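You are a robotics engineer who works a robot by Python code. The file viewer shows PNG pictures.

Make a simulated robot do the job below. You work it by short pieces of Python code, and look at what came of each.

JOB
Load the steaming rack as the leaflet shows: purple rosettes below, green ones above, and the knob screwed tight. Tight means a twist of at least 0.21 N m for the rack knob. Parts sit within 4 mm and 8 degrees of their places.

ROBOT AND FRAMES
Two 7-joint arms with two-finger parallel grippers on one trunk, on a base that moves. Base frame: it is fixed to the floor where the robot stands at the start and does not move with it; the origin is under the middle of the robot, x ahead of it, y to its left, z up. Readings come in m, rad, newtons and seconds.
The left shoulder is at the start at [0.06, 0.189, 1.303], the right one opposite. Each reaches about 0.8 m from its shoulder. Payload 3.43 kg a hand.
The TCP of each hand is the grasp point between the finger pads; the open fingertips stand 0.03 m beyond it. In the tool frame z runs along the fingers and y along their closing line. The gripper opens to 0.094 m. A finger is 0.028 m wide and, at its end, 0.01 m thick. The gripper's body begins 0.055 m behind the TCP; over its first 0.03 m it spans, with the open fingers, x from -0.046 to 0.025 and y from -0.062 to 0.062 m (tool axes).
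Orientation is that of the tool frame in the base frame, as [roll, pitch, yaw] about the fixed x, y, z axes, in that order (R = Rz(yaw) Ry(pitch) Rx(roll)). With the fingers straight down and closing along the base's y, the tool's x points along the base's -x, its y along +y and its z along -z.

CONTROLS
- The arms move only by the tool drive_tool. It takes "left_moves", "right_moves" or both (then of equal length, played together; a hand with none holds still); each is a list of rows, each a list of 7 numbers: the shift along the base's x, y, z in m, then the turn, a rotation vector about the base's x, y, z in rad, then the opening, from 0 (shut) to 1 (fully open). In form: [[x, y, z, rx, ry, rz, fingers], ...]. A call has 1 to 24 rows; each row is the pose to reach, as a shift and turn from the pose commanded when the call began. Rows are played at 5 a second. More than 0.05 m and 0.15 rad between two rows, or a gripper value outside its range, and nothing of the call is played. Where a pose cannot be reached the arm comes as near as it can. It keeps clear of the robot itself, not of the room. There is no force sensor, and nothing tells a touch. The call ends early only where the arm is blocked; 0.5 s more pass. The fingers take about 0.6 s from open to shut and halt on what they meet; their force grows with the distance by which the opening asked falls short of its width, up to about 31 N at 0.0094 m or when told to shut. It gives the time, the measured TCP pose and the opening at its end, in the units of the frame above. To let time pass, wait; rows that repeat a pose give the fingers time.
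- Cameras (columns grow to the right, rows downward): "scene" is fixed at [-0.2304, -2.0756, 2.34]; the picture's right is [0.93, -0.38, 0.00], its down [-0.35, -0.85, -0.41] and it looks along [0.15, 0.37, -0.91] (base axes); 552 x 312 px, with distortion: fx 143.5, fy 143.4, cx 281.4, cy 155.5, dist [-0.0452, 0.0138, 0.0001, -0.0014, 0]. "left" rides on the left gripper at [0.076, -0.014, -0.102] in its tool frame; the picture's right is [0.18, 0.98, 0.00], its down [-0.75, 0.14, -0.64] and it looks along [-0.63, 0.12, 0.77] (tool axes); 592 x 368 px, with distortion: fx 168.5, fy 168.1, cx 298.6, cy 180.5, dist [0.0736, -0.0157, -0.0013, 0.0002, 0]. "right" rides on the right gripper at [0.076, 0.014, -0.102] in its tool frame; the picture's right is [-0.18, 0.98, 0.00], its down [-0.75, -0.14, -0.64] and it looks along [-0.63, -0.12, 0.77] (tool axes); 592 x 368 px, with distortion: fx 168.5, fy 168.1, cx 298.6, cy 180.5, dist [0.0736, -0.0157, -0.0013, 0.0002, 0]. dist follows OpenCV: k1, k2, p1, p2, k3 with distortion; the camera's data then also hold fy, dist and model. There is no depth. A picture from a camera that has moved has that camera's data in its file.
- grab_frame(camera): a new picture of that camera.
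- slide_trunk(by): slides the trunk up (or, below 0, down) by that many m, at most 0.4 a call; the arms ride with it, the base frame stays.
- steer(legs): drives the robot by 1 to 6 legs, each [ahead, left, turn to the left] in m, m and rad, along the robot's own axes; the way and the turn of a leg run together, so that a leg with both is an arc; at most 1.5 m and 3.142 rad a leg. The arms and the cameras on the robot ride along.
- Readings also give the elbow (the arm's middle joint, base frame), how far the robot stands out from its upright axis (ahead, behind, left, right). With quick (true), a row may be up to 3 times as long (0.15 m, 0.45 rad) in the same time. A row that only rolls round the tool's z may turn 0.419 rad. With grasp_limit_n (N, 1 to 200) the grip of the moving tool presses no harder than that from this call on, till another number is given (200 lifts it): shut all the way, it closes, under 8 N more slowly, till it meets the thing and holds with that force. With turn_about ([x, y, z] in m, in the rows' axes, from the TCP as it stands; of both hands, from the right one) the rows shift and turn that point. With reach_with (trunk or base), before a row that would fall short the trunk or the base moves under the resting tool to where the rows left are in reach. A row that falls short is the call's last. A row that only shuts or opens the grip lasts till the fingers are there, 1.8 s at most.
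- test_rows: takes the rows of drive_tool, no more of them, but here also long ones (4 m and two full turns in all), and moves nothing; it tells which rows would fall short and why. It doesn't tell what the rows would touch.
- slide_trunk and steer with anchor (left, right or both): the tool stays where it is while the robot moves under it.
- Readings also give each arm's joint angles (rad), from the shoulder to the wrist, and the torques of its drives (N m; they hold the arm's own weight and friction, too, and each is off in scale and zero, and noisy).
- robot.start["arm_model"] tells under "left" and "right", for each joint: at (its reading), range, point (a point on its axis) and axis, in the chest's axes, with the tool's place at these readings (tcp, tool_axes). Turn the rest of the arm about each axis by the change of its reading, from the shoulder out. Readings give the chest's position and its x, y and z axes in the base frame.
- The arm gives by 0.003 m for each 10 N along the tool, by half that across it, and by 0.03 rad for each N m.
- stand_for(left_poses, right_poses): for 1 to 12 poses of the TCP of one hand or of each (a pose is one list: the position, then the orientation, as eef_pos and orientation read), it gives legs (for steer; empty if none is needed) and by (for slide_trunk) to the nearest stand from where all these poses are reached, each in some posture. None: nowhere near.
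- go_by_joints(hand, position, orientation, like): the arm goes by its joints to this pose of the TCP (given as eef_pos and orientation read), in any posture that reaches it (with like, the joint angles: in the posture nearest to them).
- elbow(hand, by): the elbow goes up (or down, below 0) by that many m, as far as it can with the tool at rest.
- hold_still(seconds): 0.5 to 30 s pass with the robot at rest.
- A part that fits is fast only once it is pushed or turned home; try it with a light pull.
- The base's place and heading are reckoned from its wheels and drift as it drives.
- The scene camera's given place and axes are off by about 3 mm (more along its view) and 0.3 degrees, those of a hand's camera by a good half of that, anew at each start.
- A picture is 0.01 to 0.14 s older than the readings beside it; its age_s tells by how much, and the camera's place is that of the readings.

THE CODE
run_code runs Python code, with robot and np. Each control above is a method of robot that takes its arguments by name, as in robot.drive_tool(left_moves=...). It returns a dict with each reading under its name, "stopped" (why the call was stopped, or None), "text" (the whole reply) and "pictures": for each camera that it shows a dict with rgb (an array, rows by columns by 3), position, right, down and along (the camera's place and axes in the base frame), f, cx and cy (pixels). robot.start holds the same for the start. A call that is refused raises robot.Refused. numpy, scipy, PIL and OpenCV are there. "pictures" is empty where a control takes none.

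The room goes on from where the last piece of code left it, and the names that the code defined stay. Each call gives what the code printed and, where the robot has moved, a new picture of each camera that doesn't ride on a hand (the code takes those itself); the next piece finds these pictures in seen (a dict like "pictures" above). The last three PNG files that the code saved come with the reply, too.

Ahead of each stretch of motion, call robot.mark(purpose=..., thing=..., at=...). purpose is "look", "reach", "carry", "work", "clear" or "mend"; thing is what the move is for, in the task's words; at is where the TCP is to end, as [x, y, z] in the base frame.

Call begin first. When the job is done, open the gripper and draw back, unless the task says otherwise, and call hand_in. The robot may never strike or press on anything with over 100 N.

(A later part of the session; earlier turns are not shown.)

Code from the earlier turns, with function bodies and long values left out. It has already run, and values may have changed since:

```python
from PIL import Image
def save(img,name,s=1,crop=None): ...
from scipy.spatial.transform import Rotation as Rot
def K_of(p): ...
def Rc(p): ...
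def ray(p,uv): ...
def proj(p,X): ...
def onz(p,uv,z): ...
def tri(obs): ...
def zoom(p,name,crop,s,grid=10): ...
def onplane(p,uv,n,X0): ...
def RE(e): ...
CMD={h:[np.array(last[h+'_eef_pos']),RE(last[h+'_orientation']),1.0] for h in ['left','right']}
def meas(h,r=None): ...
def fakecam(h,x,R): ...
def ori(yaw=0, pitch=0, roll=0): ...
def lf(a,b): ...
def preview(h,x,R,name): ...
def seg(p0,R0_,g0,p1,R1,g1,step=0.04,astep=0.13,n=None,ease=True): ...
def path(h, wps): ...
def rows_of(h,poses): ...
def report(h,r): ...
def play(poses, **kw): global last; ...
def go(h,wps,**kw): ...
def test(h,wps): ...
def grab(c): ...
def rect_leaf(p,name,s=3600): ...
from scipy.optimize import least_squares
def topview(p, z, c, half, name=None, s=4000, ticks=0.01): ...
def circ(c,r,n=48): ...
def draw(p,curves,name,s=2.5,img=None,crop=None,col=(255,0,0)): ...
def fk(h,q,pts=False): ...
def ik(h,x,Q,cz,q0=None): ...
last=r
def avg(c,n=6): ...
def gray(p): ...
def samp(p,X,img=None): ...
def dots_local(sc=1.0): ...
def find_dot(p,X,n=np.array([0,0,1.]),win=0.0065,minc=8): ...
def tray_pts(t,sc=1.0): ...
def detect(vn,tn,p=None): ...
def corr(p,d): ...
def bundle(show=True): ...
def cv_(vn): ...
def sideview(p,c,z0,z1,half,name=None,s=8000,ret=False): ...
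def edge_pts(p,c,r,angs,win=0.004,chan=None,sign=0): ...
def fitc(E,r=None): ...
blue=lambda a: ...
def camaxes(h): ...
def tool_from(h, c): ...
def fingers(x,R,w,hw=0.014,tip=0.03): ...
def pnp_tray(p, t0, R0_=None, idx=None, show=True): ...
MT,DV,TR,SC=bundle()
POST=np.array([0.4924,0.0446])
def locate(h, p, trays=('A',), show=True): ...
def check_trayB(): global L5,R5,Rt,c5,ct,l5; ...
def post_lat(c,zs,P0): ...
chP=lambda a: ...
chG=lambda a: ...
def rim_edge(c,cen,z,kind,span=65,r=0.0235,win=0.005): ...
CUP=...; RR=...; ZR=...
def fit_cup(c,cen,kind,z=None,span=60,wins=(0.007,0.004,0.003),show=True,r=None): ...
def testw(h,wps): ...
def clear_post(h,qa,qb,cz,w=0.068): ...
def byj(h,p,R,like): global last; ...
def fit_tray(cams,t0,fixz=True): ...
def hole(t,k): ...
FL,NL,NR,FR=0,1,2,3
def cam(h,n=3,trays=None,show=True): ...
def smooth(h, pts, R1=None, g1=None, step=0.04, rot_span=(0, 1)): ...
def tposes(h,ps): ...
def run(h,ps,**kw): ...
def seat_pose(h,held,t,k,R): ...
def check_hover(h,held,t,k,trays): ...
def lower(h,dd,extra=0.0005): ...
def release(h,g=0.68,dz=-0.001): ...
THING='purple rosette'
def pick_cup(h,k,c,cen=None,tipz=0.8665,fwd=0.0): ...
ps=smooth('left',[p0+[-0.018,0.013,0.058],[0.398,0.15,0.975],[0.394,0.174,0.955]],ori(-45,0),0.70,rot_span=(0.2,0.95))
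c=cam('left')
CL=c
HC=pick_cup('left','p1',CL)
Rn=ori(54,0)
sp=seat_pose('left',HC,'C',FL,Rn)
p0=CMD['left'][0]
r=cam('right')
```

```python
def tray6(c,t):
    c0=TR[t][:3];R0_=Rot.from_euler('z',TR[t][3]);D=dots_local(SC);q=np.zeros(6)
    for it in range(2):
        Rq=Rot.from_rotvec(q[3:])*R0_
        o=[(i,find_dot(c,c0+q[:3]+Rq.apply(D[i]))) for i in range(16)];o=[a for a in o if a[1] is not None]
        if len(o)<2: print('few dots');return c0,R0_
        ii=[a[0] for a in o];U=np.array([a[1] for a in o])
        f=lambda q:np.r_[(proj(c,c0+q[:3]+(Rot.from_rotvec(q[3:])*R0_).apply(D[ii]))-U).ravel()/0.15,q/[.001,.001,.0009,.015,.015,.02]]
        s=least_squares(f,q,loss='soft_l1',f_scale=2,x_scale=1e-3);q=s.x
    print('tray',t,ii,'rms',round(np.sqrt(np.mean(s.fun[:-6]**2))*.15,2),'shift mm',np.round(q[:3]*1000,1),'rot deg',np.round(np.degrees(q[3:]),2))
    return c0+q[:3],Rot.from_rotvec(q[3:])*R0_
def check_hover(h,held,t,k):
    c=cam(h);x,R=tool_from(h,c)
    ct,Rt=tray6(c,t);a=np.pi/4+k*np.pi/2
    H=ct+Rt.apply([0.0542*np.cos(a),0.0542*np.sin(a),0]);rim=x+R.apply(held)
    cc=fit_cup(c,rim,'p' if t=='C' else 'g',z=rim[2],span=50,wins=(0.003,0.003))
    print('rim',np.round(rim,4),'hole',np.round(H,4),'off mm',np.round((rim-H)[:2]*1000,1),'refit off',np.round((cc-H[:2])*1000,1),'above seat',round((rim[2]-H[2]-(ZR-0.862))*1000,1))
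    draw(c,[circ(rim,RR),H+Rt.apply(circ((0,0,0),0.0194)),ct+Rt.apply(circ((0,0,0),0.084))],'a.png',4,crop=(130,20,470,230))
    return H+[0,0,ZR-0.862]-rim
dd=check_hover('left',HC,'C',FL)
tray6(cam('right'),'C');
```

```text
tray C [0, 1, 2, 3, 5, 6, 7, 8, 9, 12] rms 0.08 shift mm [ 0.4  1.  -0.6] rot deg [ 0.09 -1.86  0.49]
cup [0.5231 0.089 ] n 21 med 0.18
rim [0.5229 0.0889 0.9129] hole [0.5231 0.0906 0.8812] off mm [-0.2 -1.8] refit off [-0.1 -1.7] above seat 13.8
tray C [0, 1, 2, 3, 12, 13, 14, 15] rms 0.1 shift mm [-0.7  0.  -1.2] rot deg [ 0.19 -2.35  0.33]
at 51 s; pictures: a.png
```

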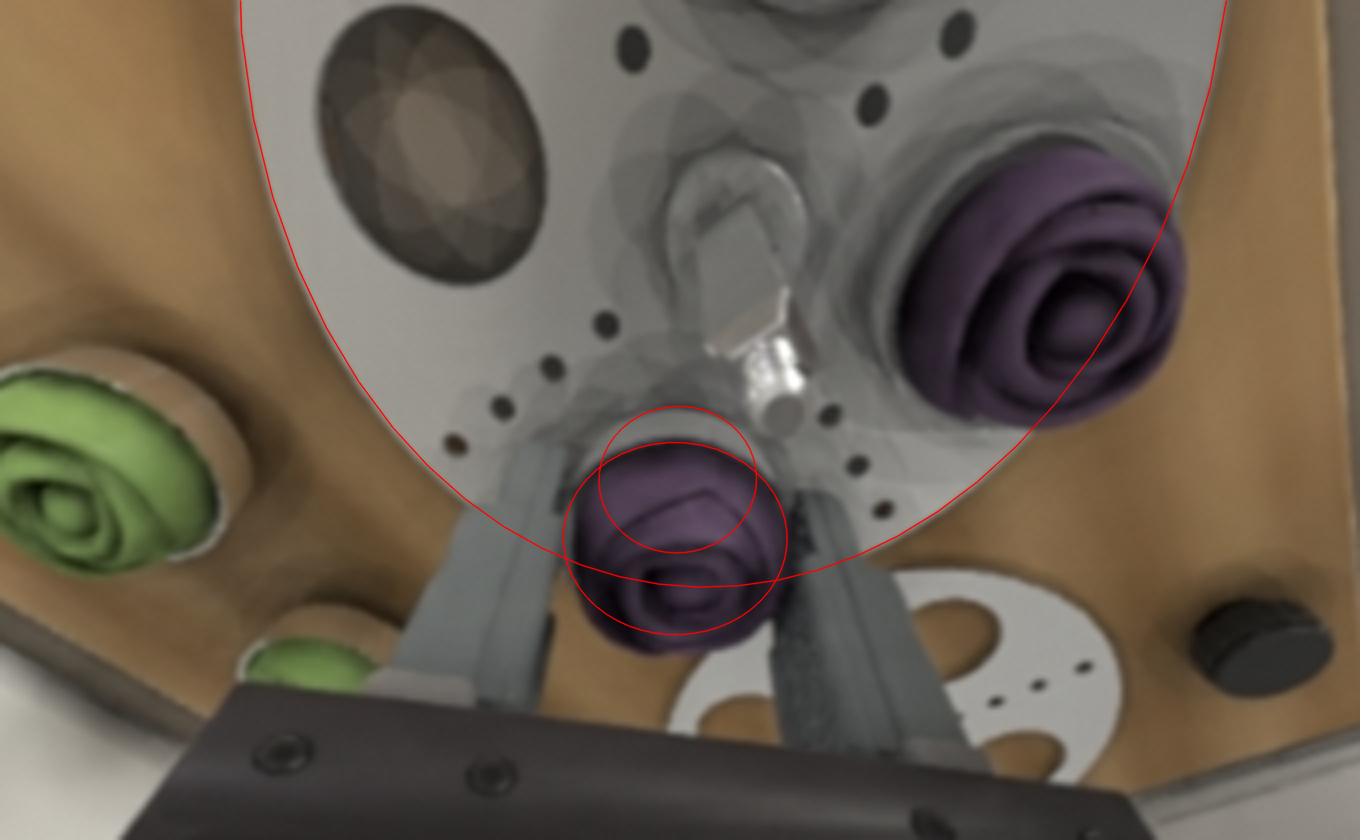

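```python
PT1=cam('left',4)
lower('left',np.array([0.0002,0.0013,-0.014]))
dd=check_hover('left',HC,'C',FL)
PT2=cam('left',4)
```

```text
left t 52.3 at [0.5249 0.0912 0.9179] err mm [0.8 0.2 1.8] rot err deg [ 0.3  -0.26 -0.05] w 0.0478 stopped None
[-0.02, -15.99, -9.26, -4.27, 0.1, 0.03, -0.04]
tray C [0, 1, 2, 3, 6, 7, 9, 12] rms 0.1 shift mm [-0.1  0.5 -0.9] rot deg [ 0.01 -1.27  0.46]
cup [0.523  0.0917] n 21 med 0.2
rim [0.5236 0.0901 0.8989] hole [0.5227 0.0901 0.8805] off mm [0.9 0.1] refit off [0.3 1.6] above seat 0.4
at 52 s; pictures: scene, a.png
```

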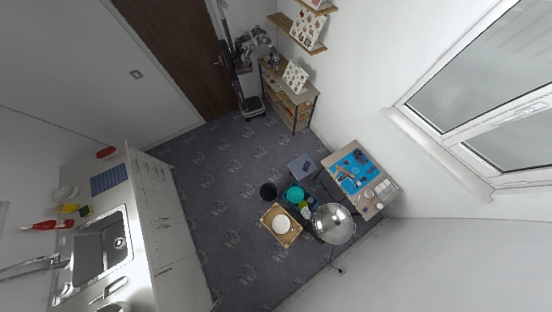

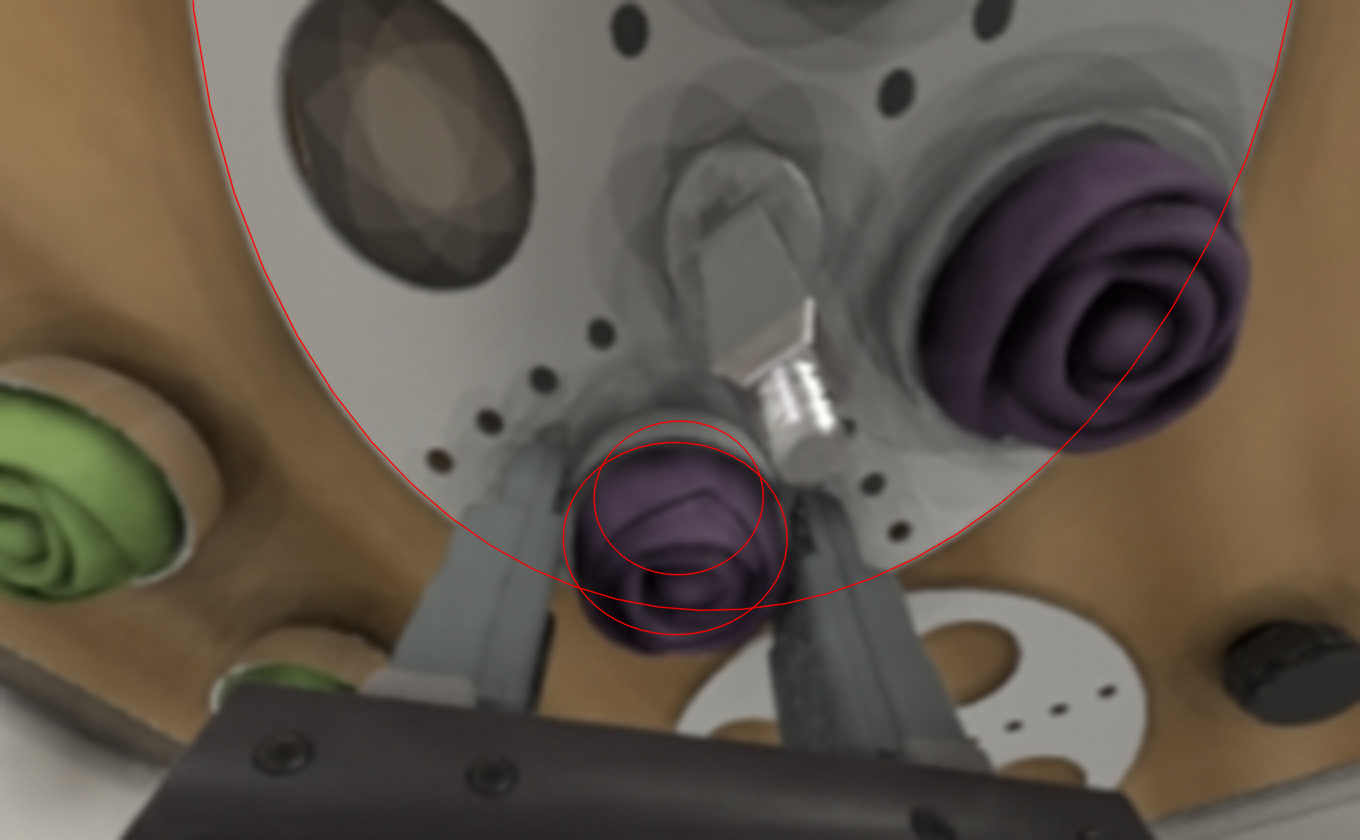

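```python
release('left',dz=-0.0005)
p0=CMD['left'][0]
robot.mark(purpose='reach',thing='tray',at=[0.5045,0.239,0.889])
run('left',smooth('left',[p0+[0,0,0.06],[0.51,0.20,0.975],[0.5045,0.238,0.96]],ori(0,0),0.55,rot_span=(0.25,0.95)))
l=cam('left');save(l['rgb'],'b.png',2.5);tray6(l,'C');tray6(l,'A')
c=cam('right');CUP['p3']=fit_cup(c,CUP['p3'],'p')
robot.mark(purpose='reach',thing='purple rosette',at=[*CUP['p3'],0.8965])
HC=pick_cup('right','p3',c)
```

```text
left t 52.8 at [0.5238 0.0913 0.916 ] err mm [-0.3  0.3  0.4] rot err deg [ 0.3  -0.26 -0.05] w 0.0641 stopped None
left t 56.2 at [0.5052 0.2393 0.9605] err mm [0.7 1.3 0.5] rot err deg [-0.15  0.11  0.03] w 0.0517 stopped None
tray C [4, 5, 6, 7] rms 0.04 shift mm [ 0.1  0.1 -0.1] rot deg [0.08 0.01 0.65]
tray A [0, 1, 2, 3, 4, 5, 6, 7, 8, 9, 10, 11, 12, 13, 14, 15] rms 0.05 shift mm [-0.5 -0.1  0.2] rot deg [-0.06  0.02  0.01]
cup [ 0.485  -0.1557] n 25 med 0.14
right t 57.9 at [ 0.4836 -0.1568  0.8971] err mm [-0.5 -2.1  0.2] rot err deg [-0.04  0.3  -0.18] w 0.0481 stopped None
cup [ 0.4844 -0.1572] n 21 med 0.06
held (tool, mm) [-0.9 -0.6 18.2]
at 58 s; pictures: scene, b.png, a.png
```

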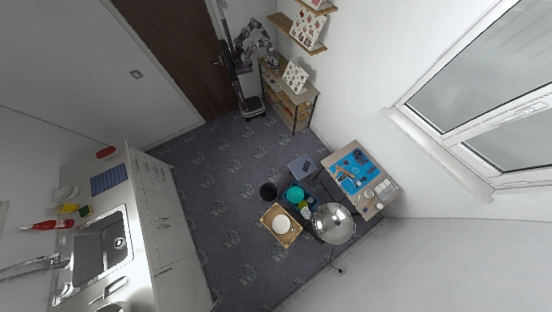

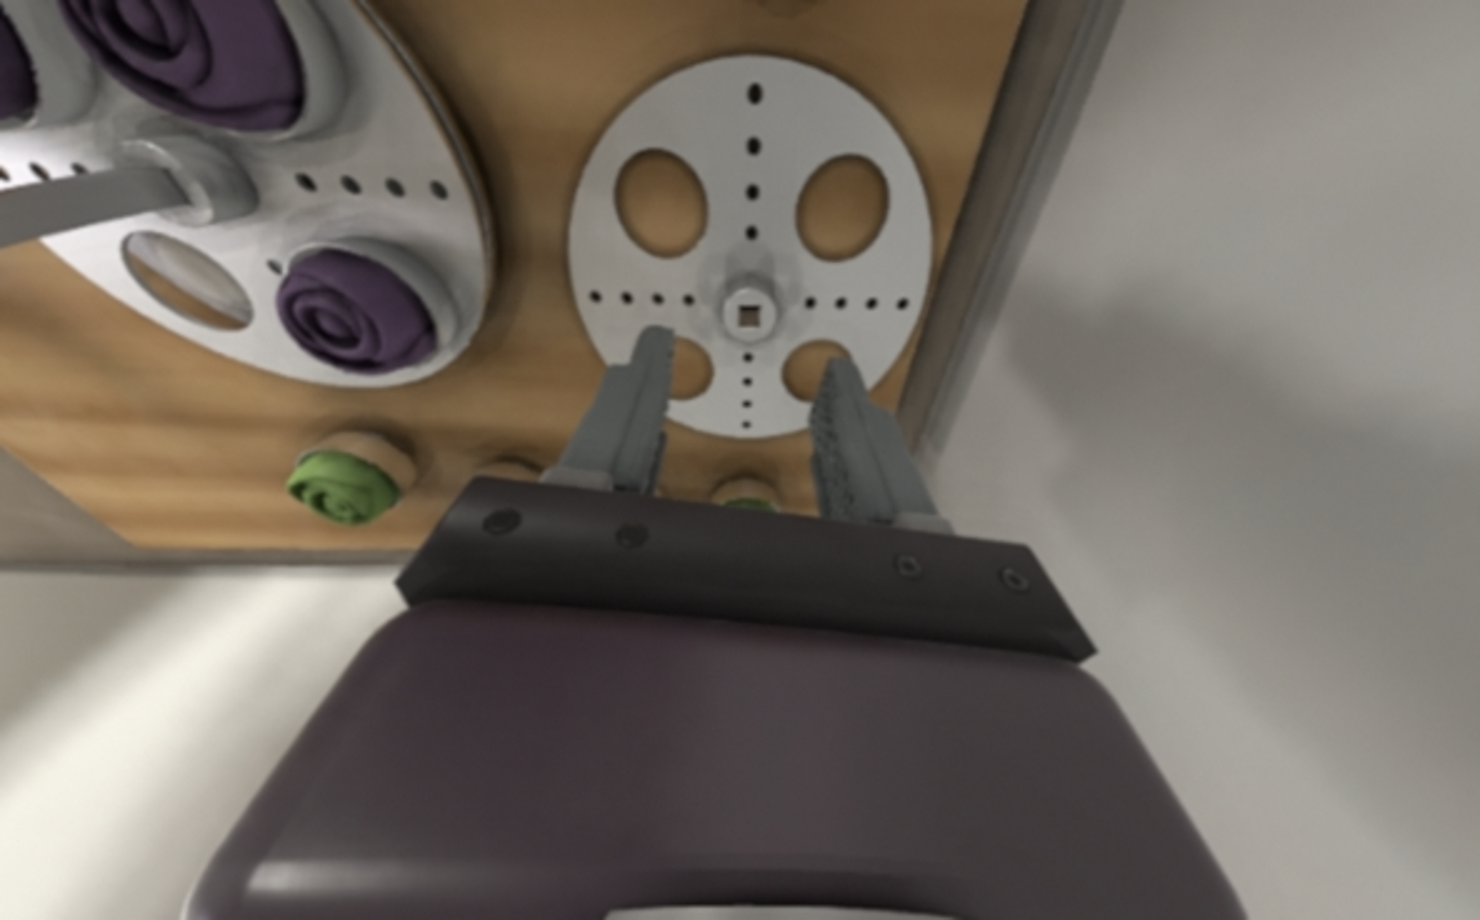

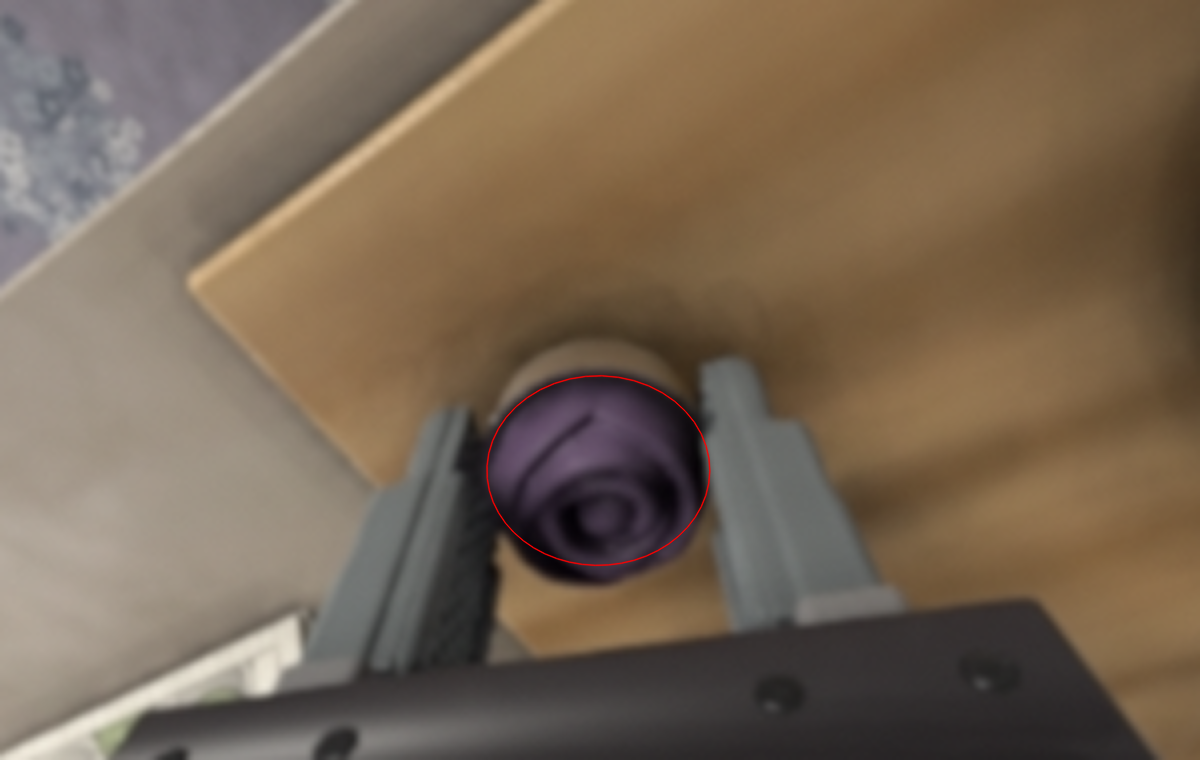

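```python
TR['C'][3]=np.radians(9.5)
Rn=ori(-35,0)
sp=seat_pose('right',HC,'C',FR,Rn);print(sp)
robot.mark(purpose='carry',thing='purple rosette',at=sp.tolist())
p0=CMD['right'][0]
run('right',smooth('right',[p0+[0,0,0.075],[0.535,-0.05,0.972],sp+[0,0.001,0.05],sp+[0,0.001,0.015]],Rn,rot_span=(0.15,0.75)))
print(last['right_joint angles'],last['right_joint torques'])
dd=check_hover('right',HC,'C',FR)
PT3=cam('right',4)
l=cam('left');zoom(l,'b.png',(0,0,220,200),5)
```

```text
[0.53503162 0.01497041 0.91690551]
right t 60.1 at [0.5367 0.0157 0.9314] err mm [ 1.7 -0.3 -0.5] rot err deg [-0.1  -0.21 -0.04] w 0.0481 stopped None
[-0.408, 1.009, 0.271, 1.059, -0.003, 0.801, 1.023] [0.18, -13.73, -10.15, -2.95, 0.0, 0.0, -0.01]
tray C [0, 1, 2, 3, 4, 8, 9, 13, 14, 15] rms 0.08 shift mm [-0.7  1.4 -1.9] rot deg [-0.32 -0.05 -0.02]
cup [0.5374 0.0158] n 21 med 0.11
rim [0.5373 0.0159 0.9135] hole [0.5348 0.0153 0.879 ] off mm [2.5 0.5] refit off [2.5 0.4] above seat 16.5
at 60 s; pictures: scene, a.png, b.png
```

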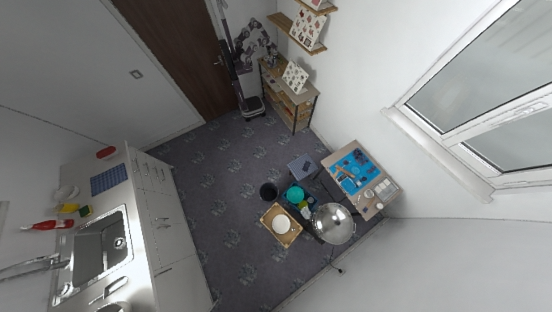

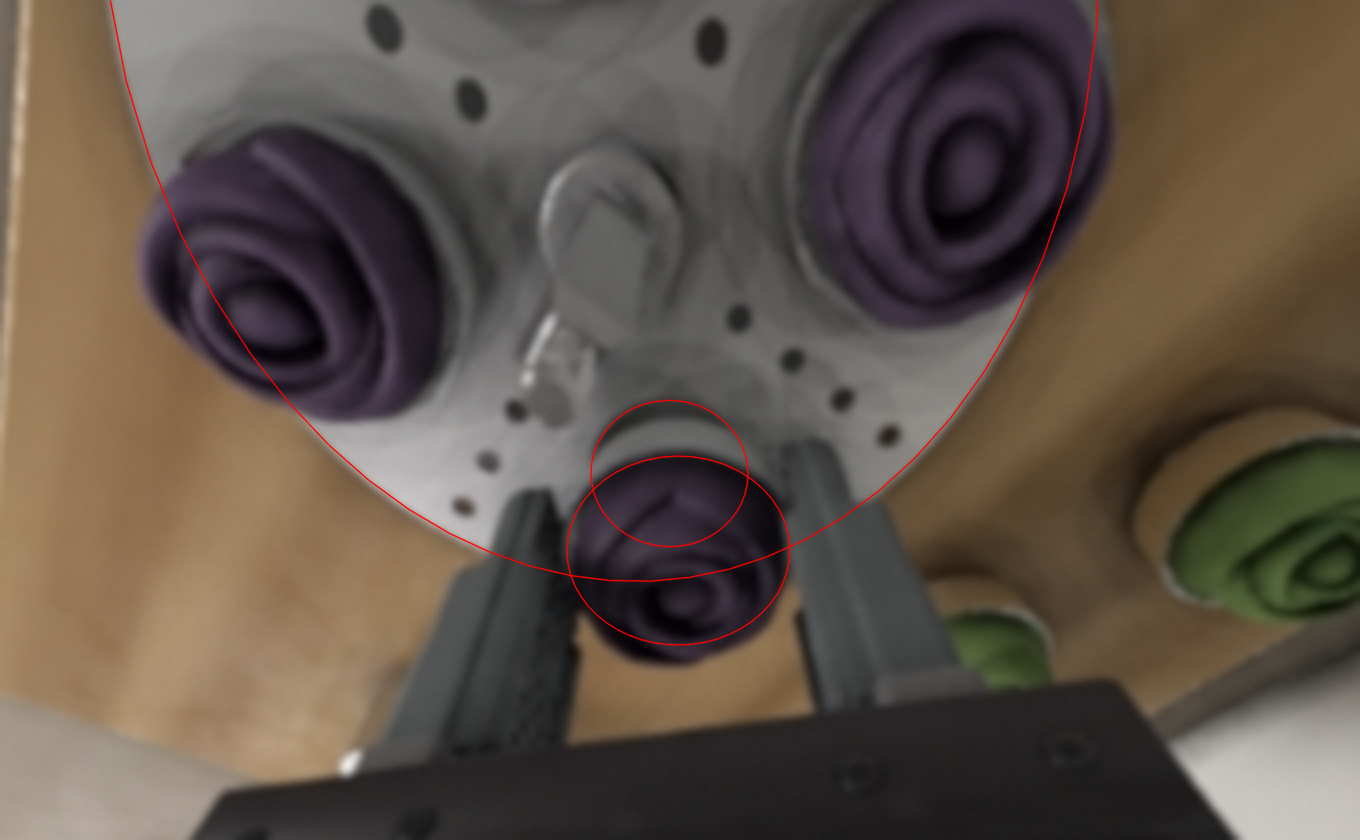

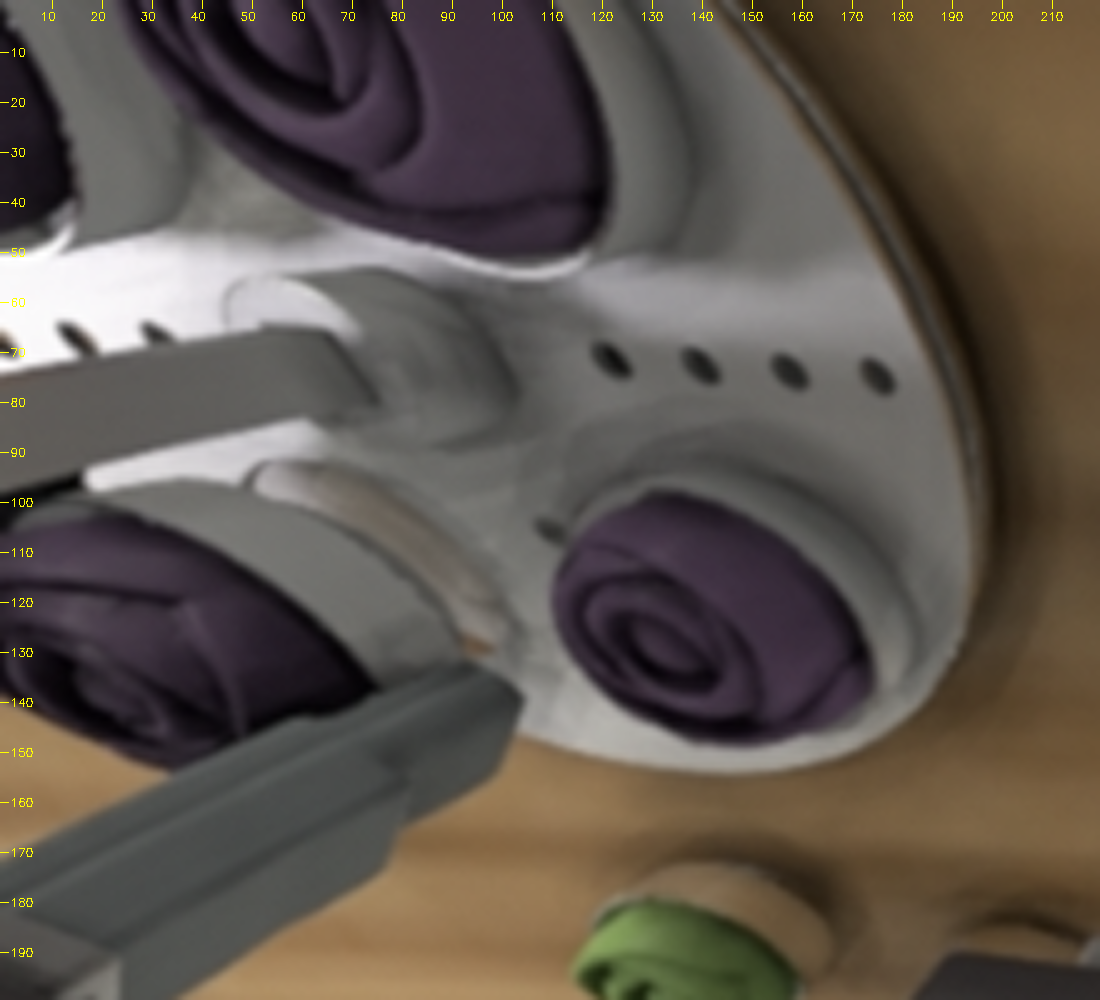

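```python
lower('right',np.array([-0.0019,-0.0006,-0.0155]))
dd=check_hover('right',HC,'C',FR)
PT4=cam('right',4)
l=cam('left');zoom(l,'b.png',(0,0,220,200),5)
```

```text
right t 61.0 at [0.5327 0.0152 0.9152] err mm [-0.4 -0.2 -0.7] rot err deg [-0.21 -0.14 -0.04] w 0.0481 stopped None
[-0.19, -13.64, -9.98, -2.94, 0.1, -0.01, -0.01]
tray C [0, 1, 2, 3, 4, 8, 13, 15] rms 0.15 shift mm [ 0.1  1.6 -2.5] rot deg [-0.22 -0.12 -0.22]
cup [0.535  0.0153] n 18 med 0.21
rim [0.5338 0.0151 0.8987] hole [0.5354 0.0154 0.8784] off mm [-1.6 -0.3] refit off [-0.4 -0.1] above seat 2.3
at 61 s; pictures: scene, a.png, b.png
```

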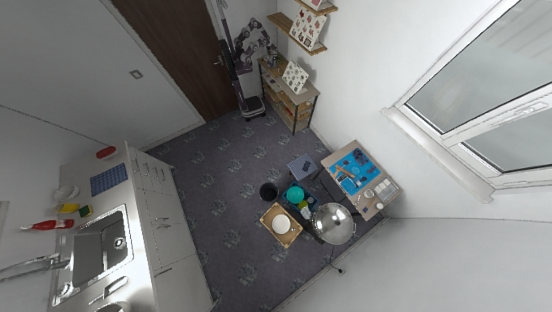

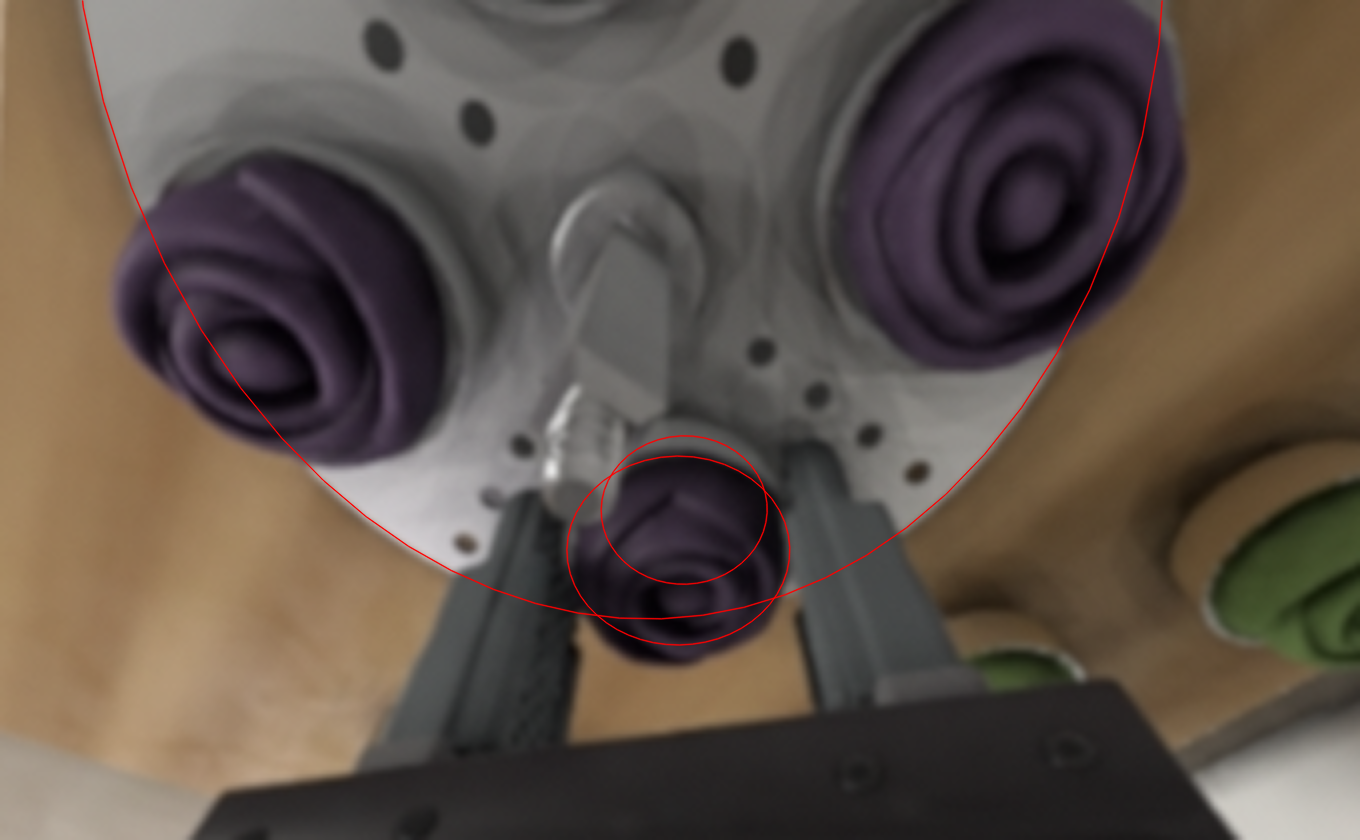

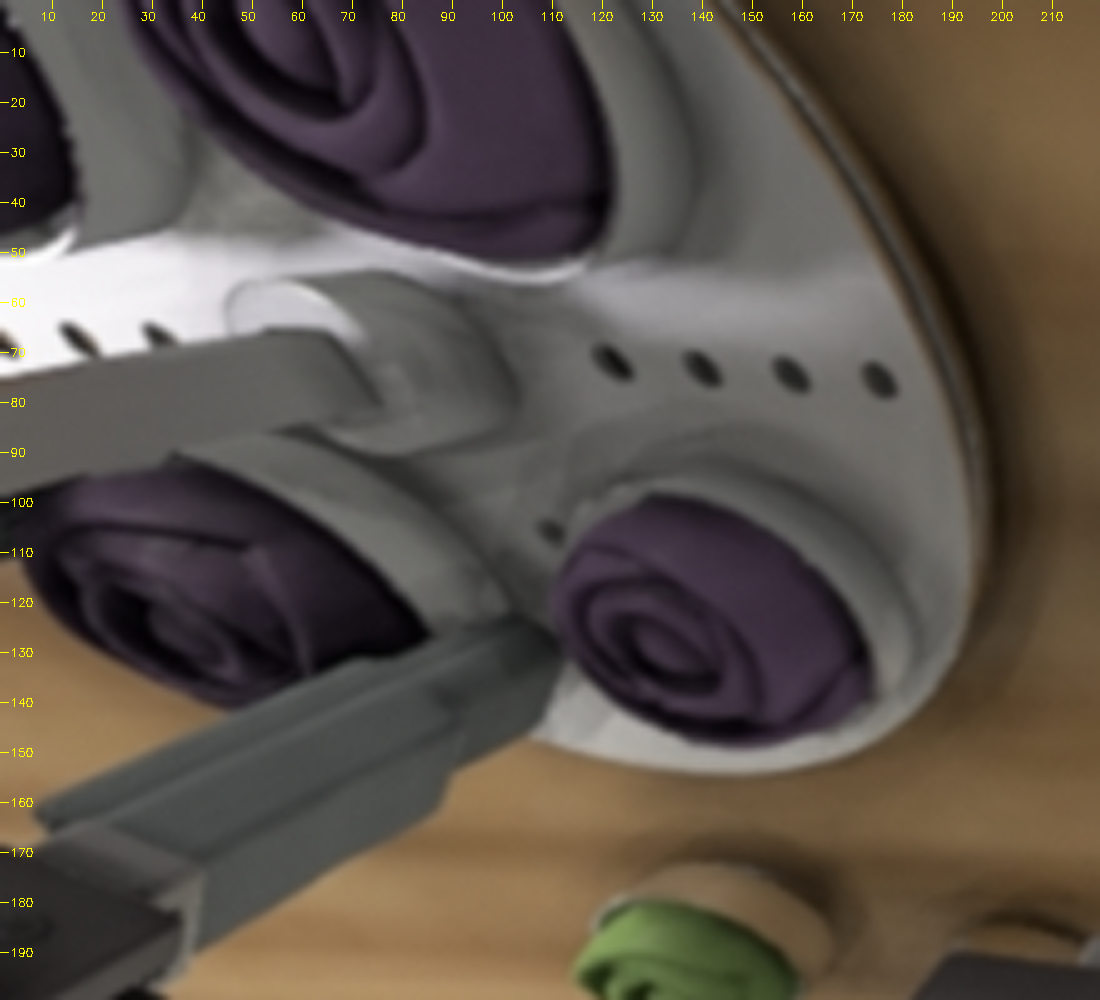

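```python
def release(h,g=0.68,dz=-0.001):
    p,R,g0=CMD[h]
    robot.mark(purpose='clear',thing=THING,at=(p+[0,0,0.05]).tolist())
    if dz<-0.0012: return go(h,[dict(p=p+[0,0,dz],n=1),dict(g=g,n=1)])
    return go(h,[dict(p=p+[0,0,dz],g=g,n=1)])
release('right',dz=-0.002)
p0=CMD['right'][0]
SP=np.array([0.5365,-0.1222])
robot.mark(purpose='reach',thing='spacer',at=[*SP,0.906])
run('right',smooth('right',[p0+[0,0,0.06],[0.537,-0.09,0.975],[0.536,-0.121,0.955]],ori(9.5,0),0.5,rot_span=(0.25,0.95)))
CR=cam('right',4);save(CR['rgb'],'a.png',2.5)
ims=[]
for p in [PT1,PT2,PT3,PT4]:
    ims.append(topview(p,0.968,POST,0.015,None,s=14000,ticks=0.005))
ims2=[topview(p,0.957,POST,0.015,None,s=14000,ticks=0.005) for p in [PT1,PT2,PT3,PT4]]
Image.fromarray(np.vstack([np.hstack(ims),np.hstack(ims2)])).save('b.png')
print([np.round(p['position'],4) for p in [PT1,PT2,PT3,PT4]])
```

```text
right t 61.7 at [0.5339 0.016  0.9147] err mm [0.8 0.6 0.8] rot err deg [-0.21 -0.14 -0.04] w 0.0641 stopped None
right t 64.3 at [ 0.5362 -0.1226  0.9554] err mm [ 0.2 -1.6  0.4] rot err deg [0.08 0.07 0.1 ] w 0.047 stopped None
[array([0.4894, 0.0197, 1.034 ]), array([0.49  , 0.0211, 1.02  ]), array([0.482 , 0.0721, 1.0336]), array([0.4784, 0.0712, 1.0188])]
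at 64 s; pictures: scene, a.png, b.png
```

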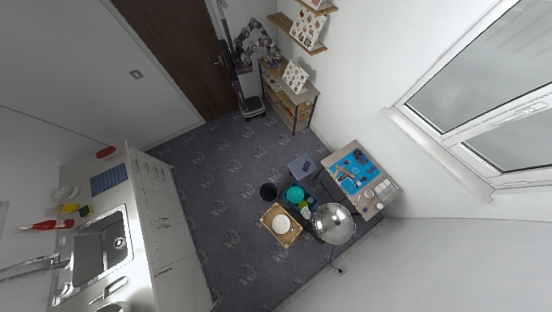

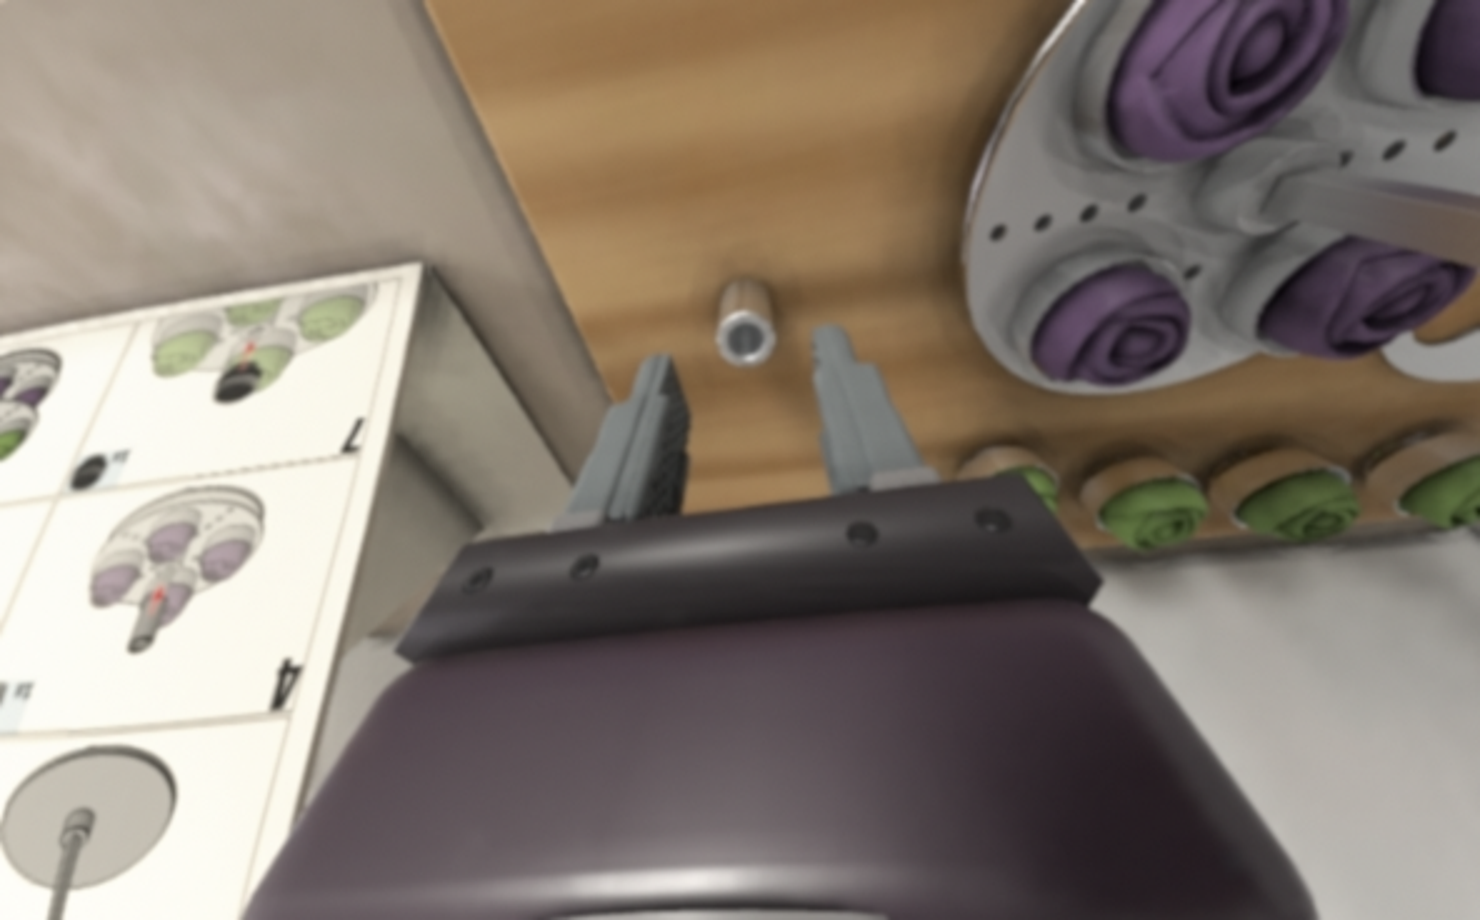

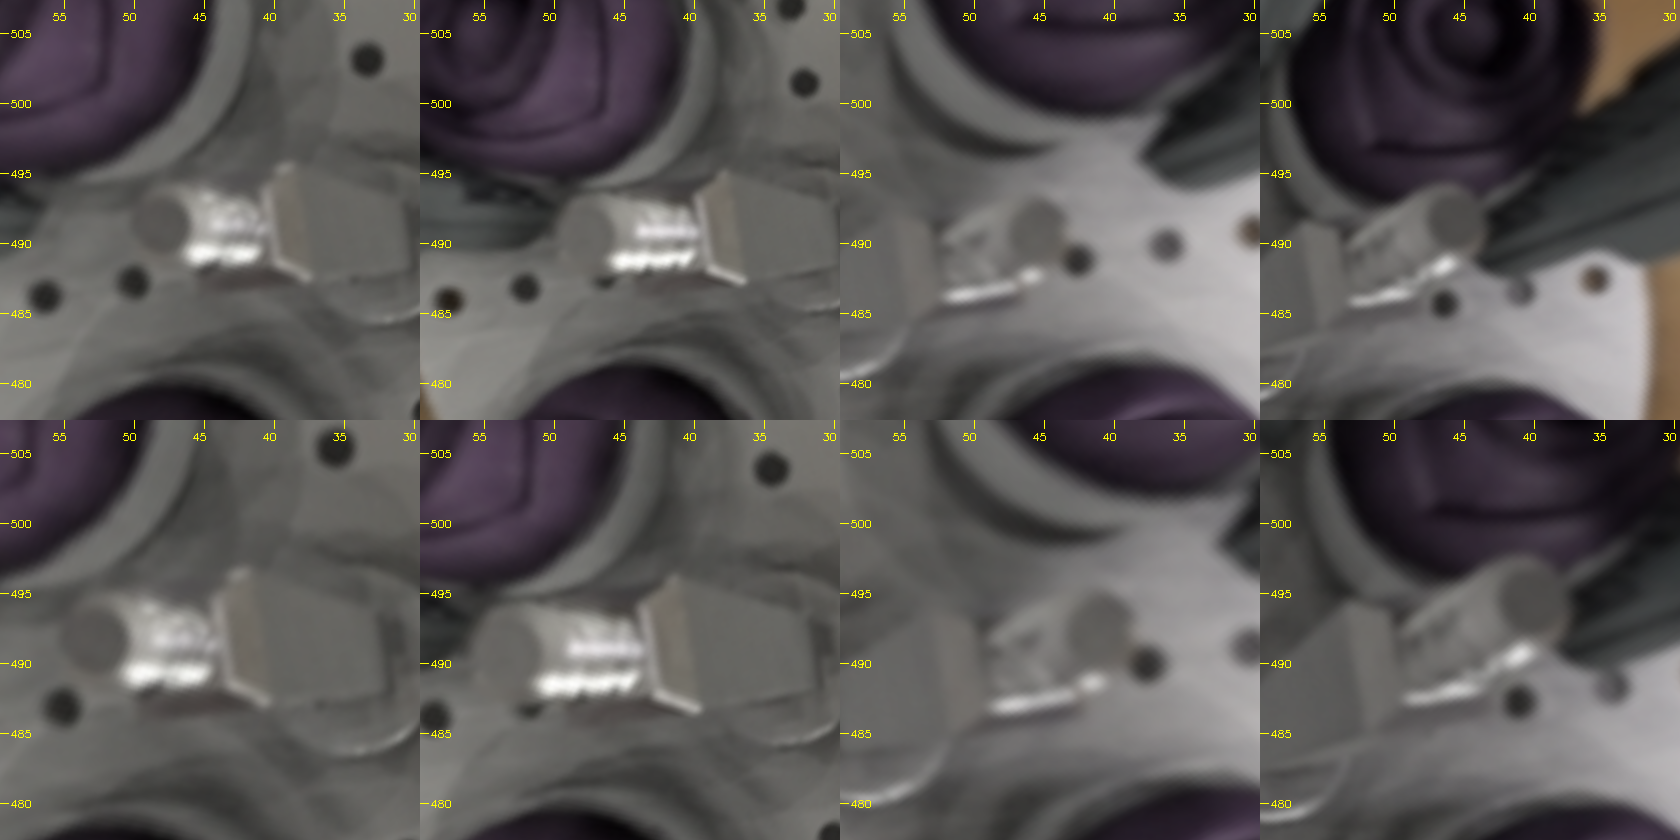

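```python
POST=np.array([0.491,0.046])
def fit_ring(c,cen,z,r,sign,win=0.003,angs=np.arange(0,360,10),chan=None):
    for it in range(2):
        E=edge_pts(c,(*cen[:2],z),r,angs,win,chan,sign);q,m,n=fitc(E);cen=q[:2]
    print('ring',np.round(q,4),round(m,2),n);return q
q=fit_ring(CR,SP,0.893,0.0072,1);fit_ring(CR,SP,0.893,0.012,-1,0.002,chan=blue)
for vn in ['L1','R1']: fit_ring(cv_(vn),SP,0.893,0.0072,1)
x,R=tool_from('right',CR)
p1=CMD['right'][0]+np.array([q[0],q[1],0.878+0.03])-x+R.apply([-0.001,0,0])
ps=smooth('right',[p1+[0,0,0.025],p1],step=0.025)
run('right',ps+[(ps[-1][0],ps[-1][1],0.19)])
c=cam('right',4);q2=fit_ring(c,q,0.893,0.0072,1);x,R=tool_from('right',c)
HS=R.inv().apply(np.array([q2[0],q2[1],0.893])-x);print(HS*1000,x)
draw(c,[circ((*q2[:2],0.893),0.012),circ((*q2[:2],0.853),0.012)],'a.png',8,crop=(230,90,370,210))
```

```text
ring [ 0.5364 -0.1242  0.0073] 0.2 36
ring [ 0.5366 -0.1241  0.0123] 0.13 32
ring [ 0.5371 -0.1243  0.0066] 0.2 36
ring [ 0.5374 -0.1235  0.0074] 0.15 33
right t 65.6 at [ 0.5378 -0.1247  0.907 ] err mm [ 0.8 -2.   0. ] rot err deg [-0.04  0.05  0.05] w 0.0233 stopped None
ring [ 0.5354 -0.1245  0.0075] 0.63 32
[ 2.60451616  0.2258541  13.19270592] [ 0.53807772 -0.12427585  0.9061848 ]
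at 66 s; pictures: scene, a.png
```

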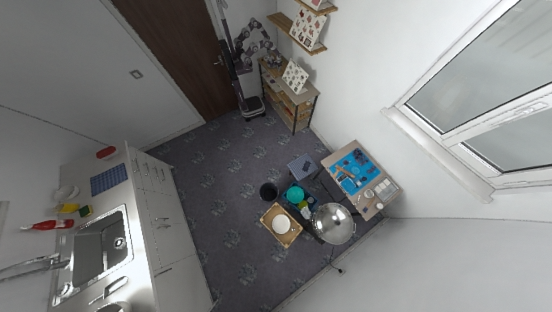

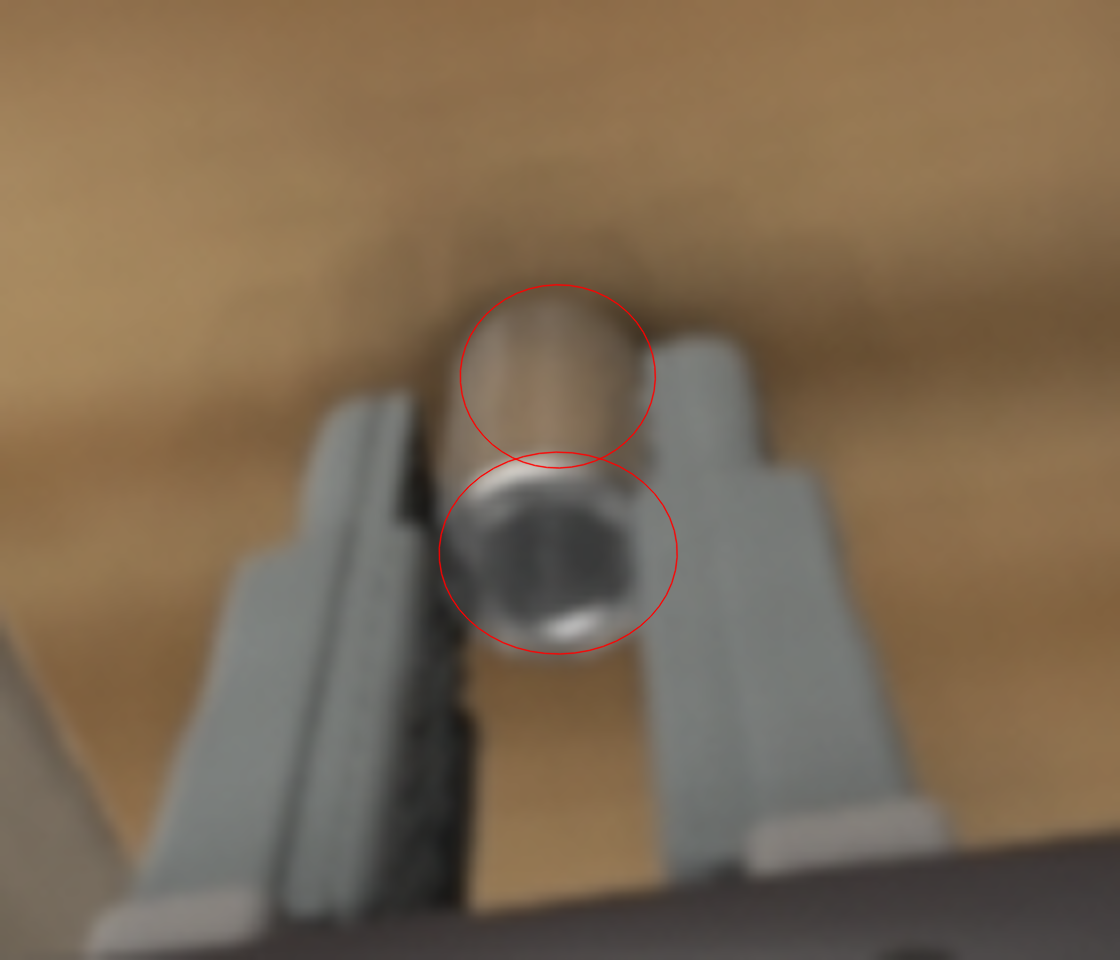

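```python
HS=np.array([0.0017,-0.0003,0.0135]);Rn=CMD['right'][1]
hv=np.array([*POST,1.017])-Rn.apply(HS)+[-0.0003,0.0012,0]
robot.mark(purpose='carry',thing='spacer',at=(np.array([*POST,0.937])-Rn.apply(HS)).tolist())
p0=CMD['right'][0]
run('right',smooth('right',[p0+[0,0,0.08],[0.515,-0.04,1.05],hv+[0,0,0.02],hv]))
def check_sp():
    global c,l
    c=cam('right',4);x,R=tool_from('right',c);top=x+R.apply(HS);bot=top+R.apply([0,0,0.04])
    ct,Rt=tray6(c,'C');print('top',np.round(top,4),'bot',np.round(bot,4),'tray',np.round(ct,4),'off',np.round((bot-ct)[:2]*1000,1))
    sq=lambda z:np.array([*ct[:2],z])+Rot.from_euler('z',9.3,degrees=True).apply([[a*.0048,b*.0048,0] for a,b in((1,1),(1,-1),(-1,-1),(-1,1),(1,1))])
    cur=[circ(top,0.012),circ(bot,0.012),sq(0.897),sq(0.951),circ((*ct[:2],0.897),0.012)]
    draw(c,cur,'a.png',8,crop=(220,70,380,200))
    l=cam('left',3,('A',));draw(l,cur,'b.png',5,crop=(0,0,220,200))
    return top,bot,ct
top,bot,ct=check_sp()
```

```text
right t 67.9 at [0.4916 0.0474 1.0305] err mm [-0.7 -0.4  0. ] rot err deg [-0.04  0.05  0.05] w 0.0234 stopped None
tray C [4, 5, 6, 7, 8, 9, 10, 11, 12, 13, 14, 15] rms 0.05 shift mm [-0.1  1.4 -2.5] rot deg [-0.04 -0.19 -0.14]
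top [0.4903 0.0472 1.0165] bot [0.4902 0.0471 0.9765] tray [0.4913 0.0468 0.8782] off [-1.1  0.3]
left n 16 rms 0.056 d [ 0.12  0.33  0.41 -0.27  0.36  0.64]
at 68 s; pictures: scene, a.png, b.png
```

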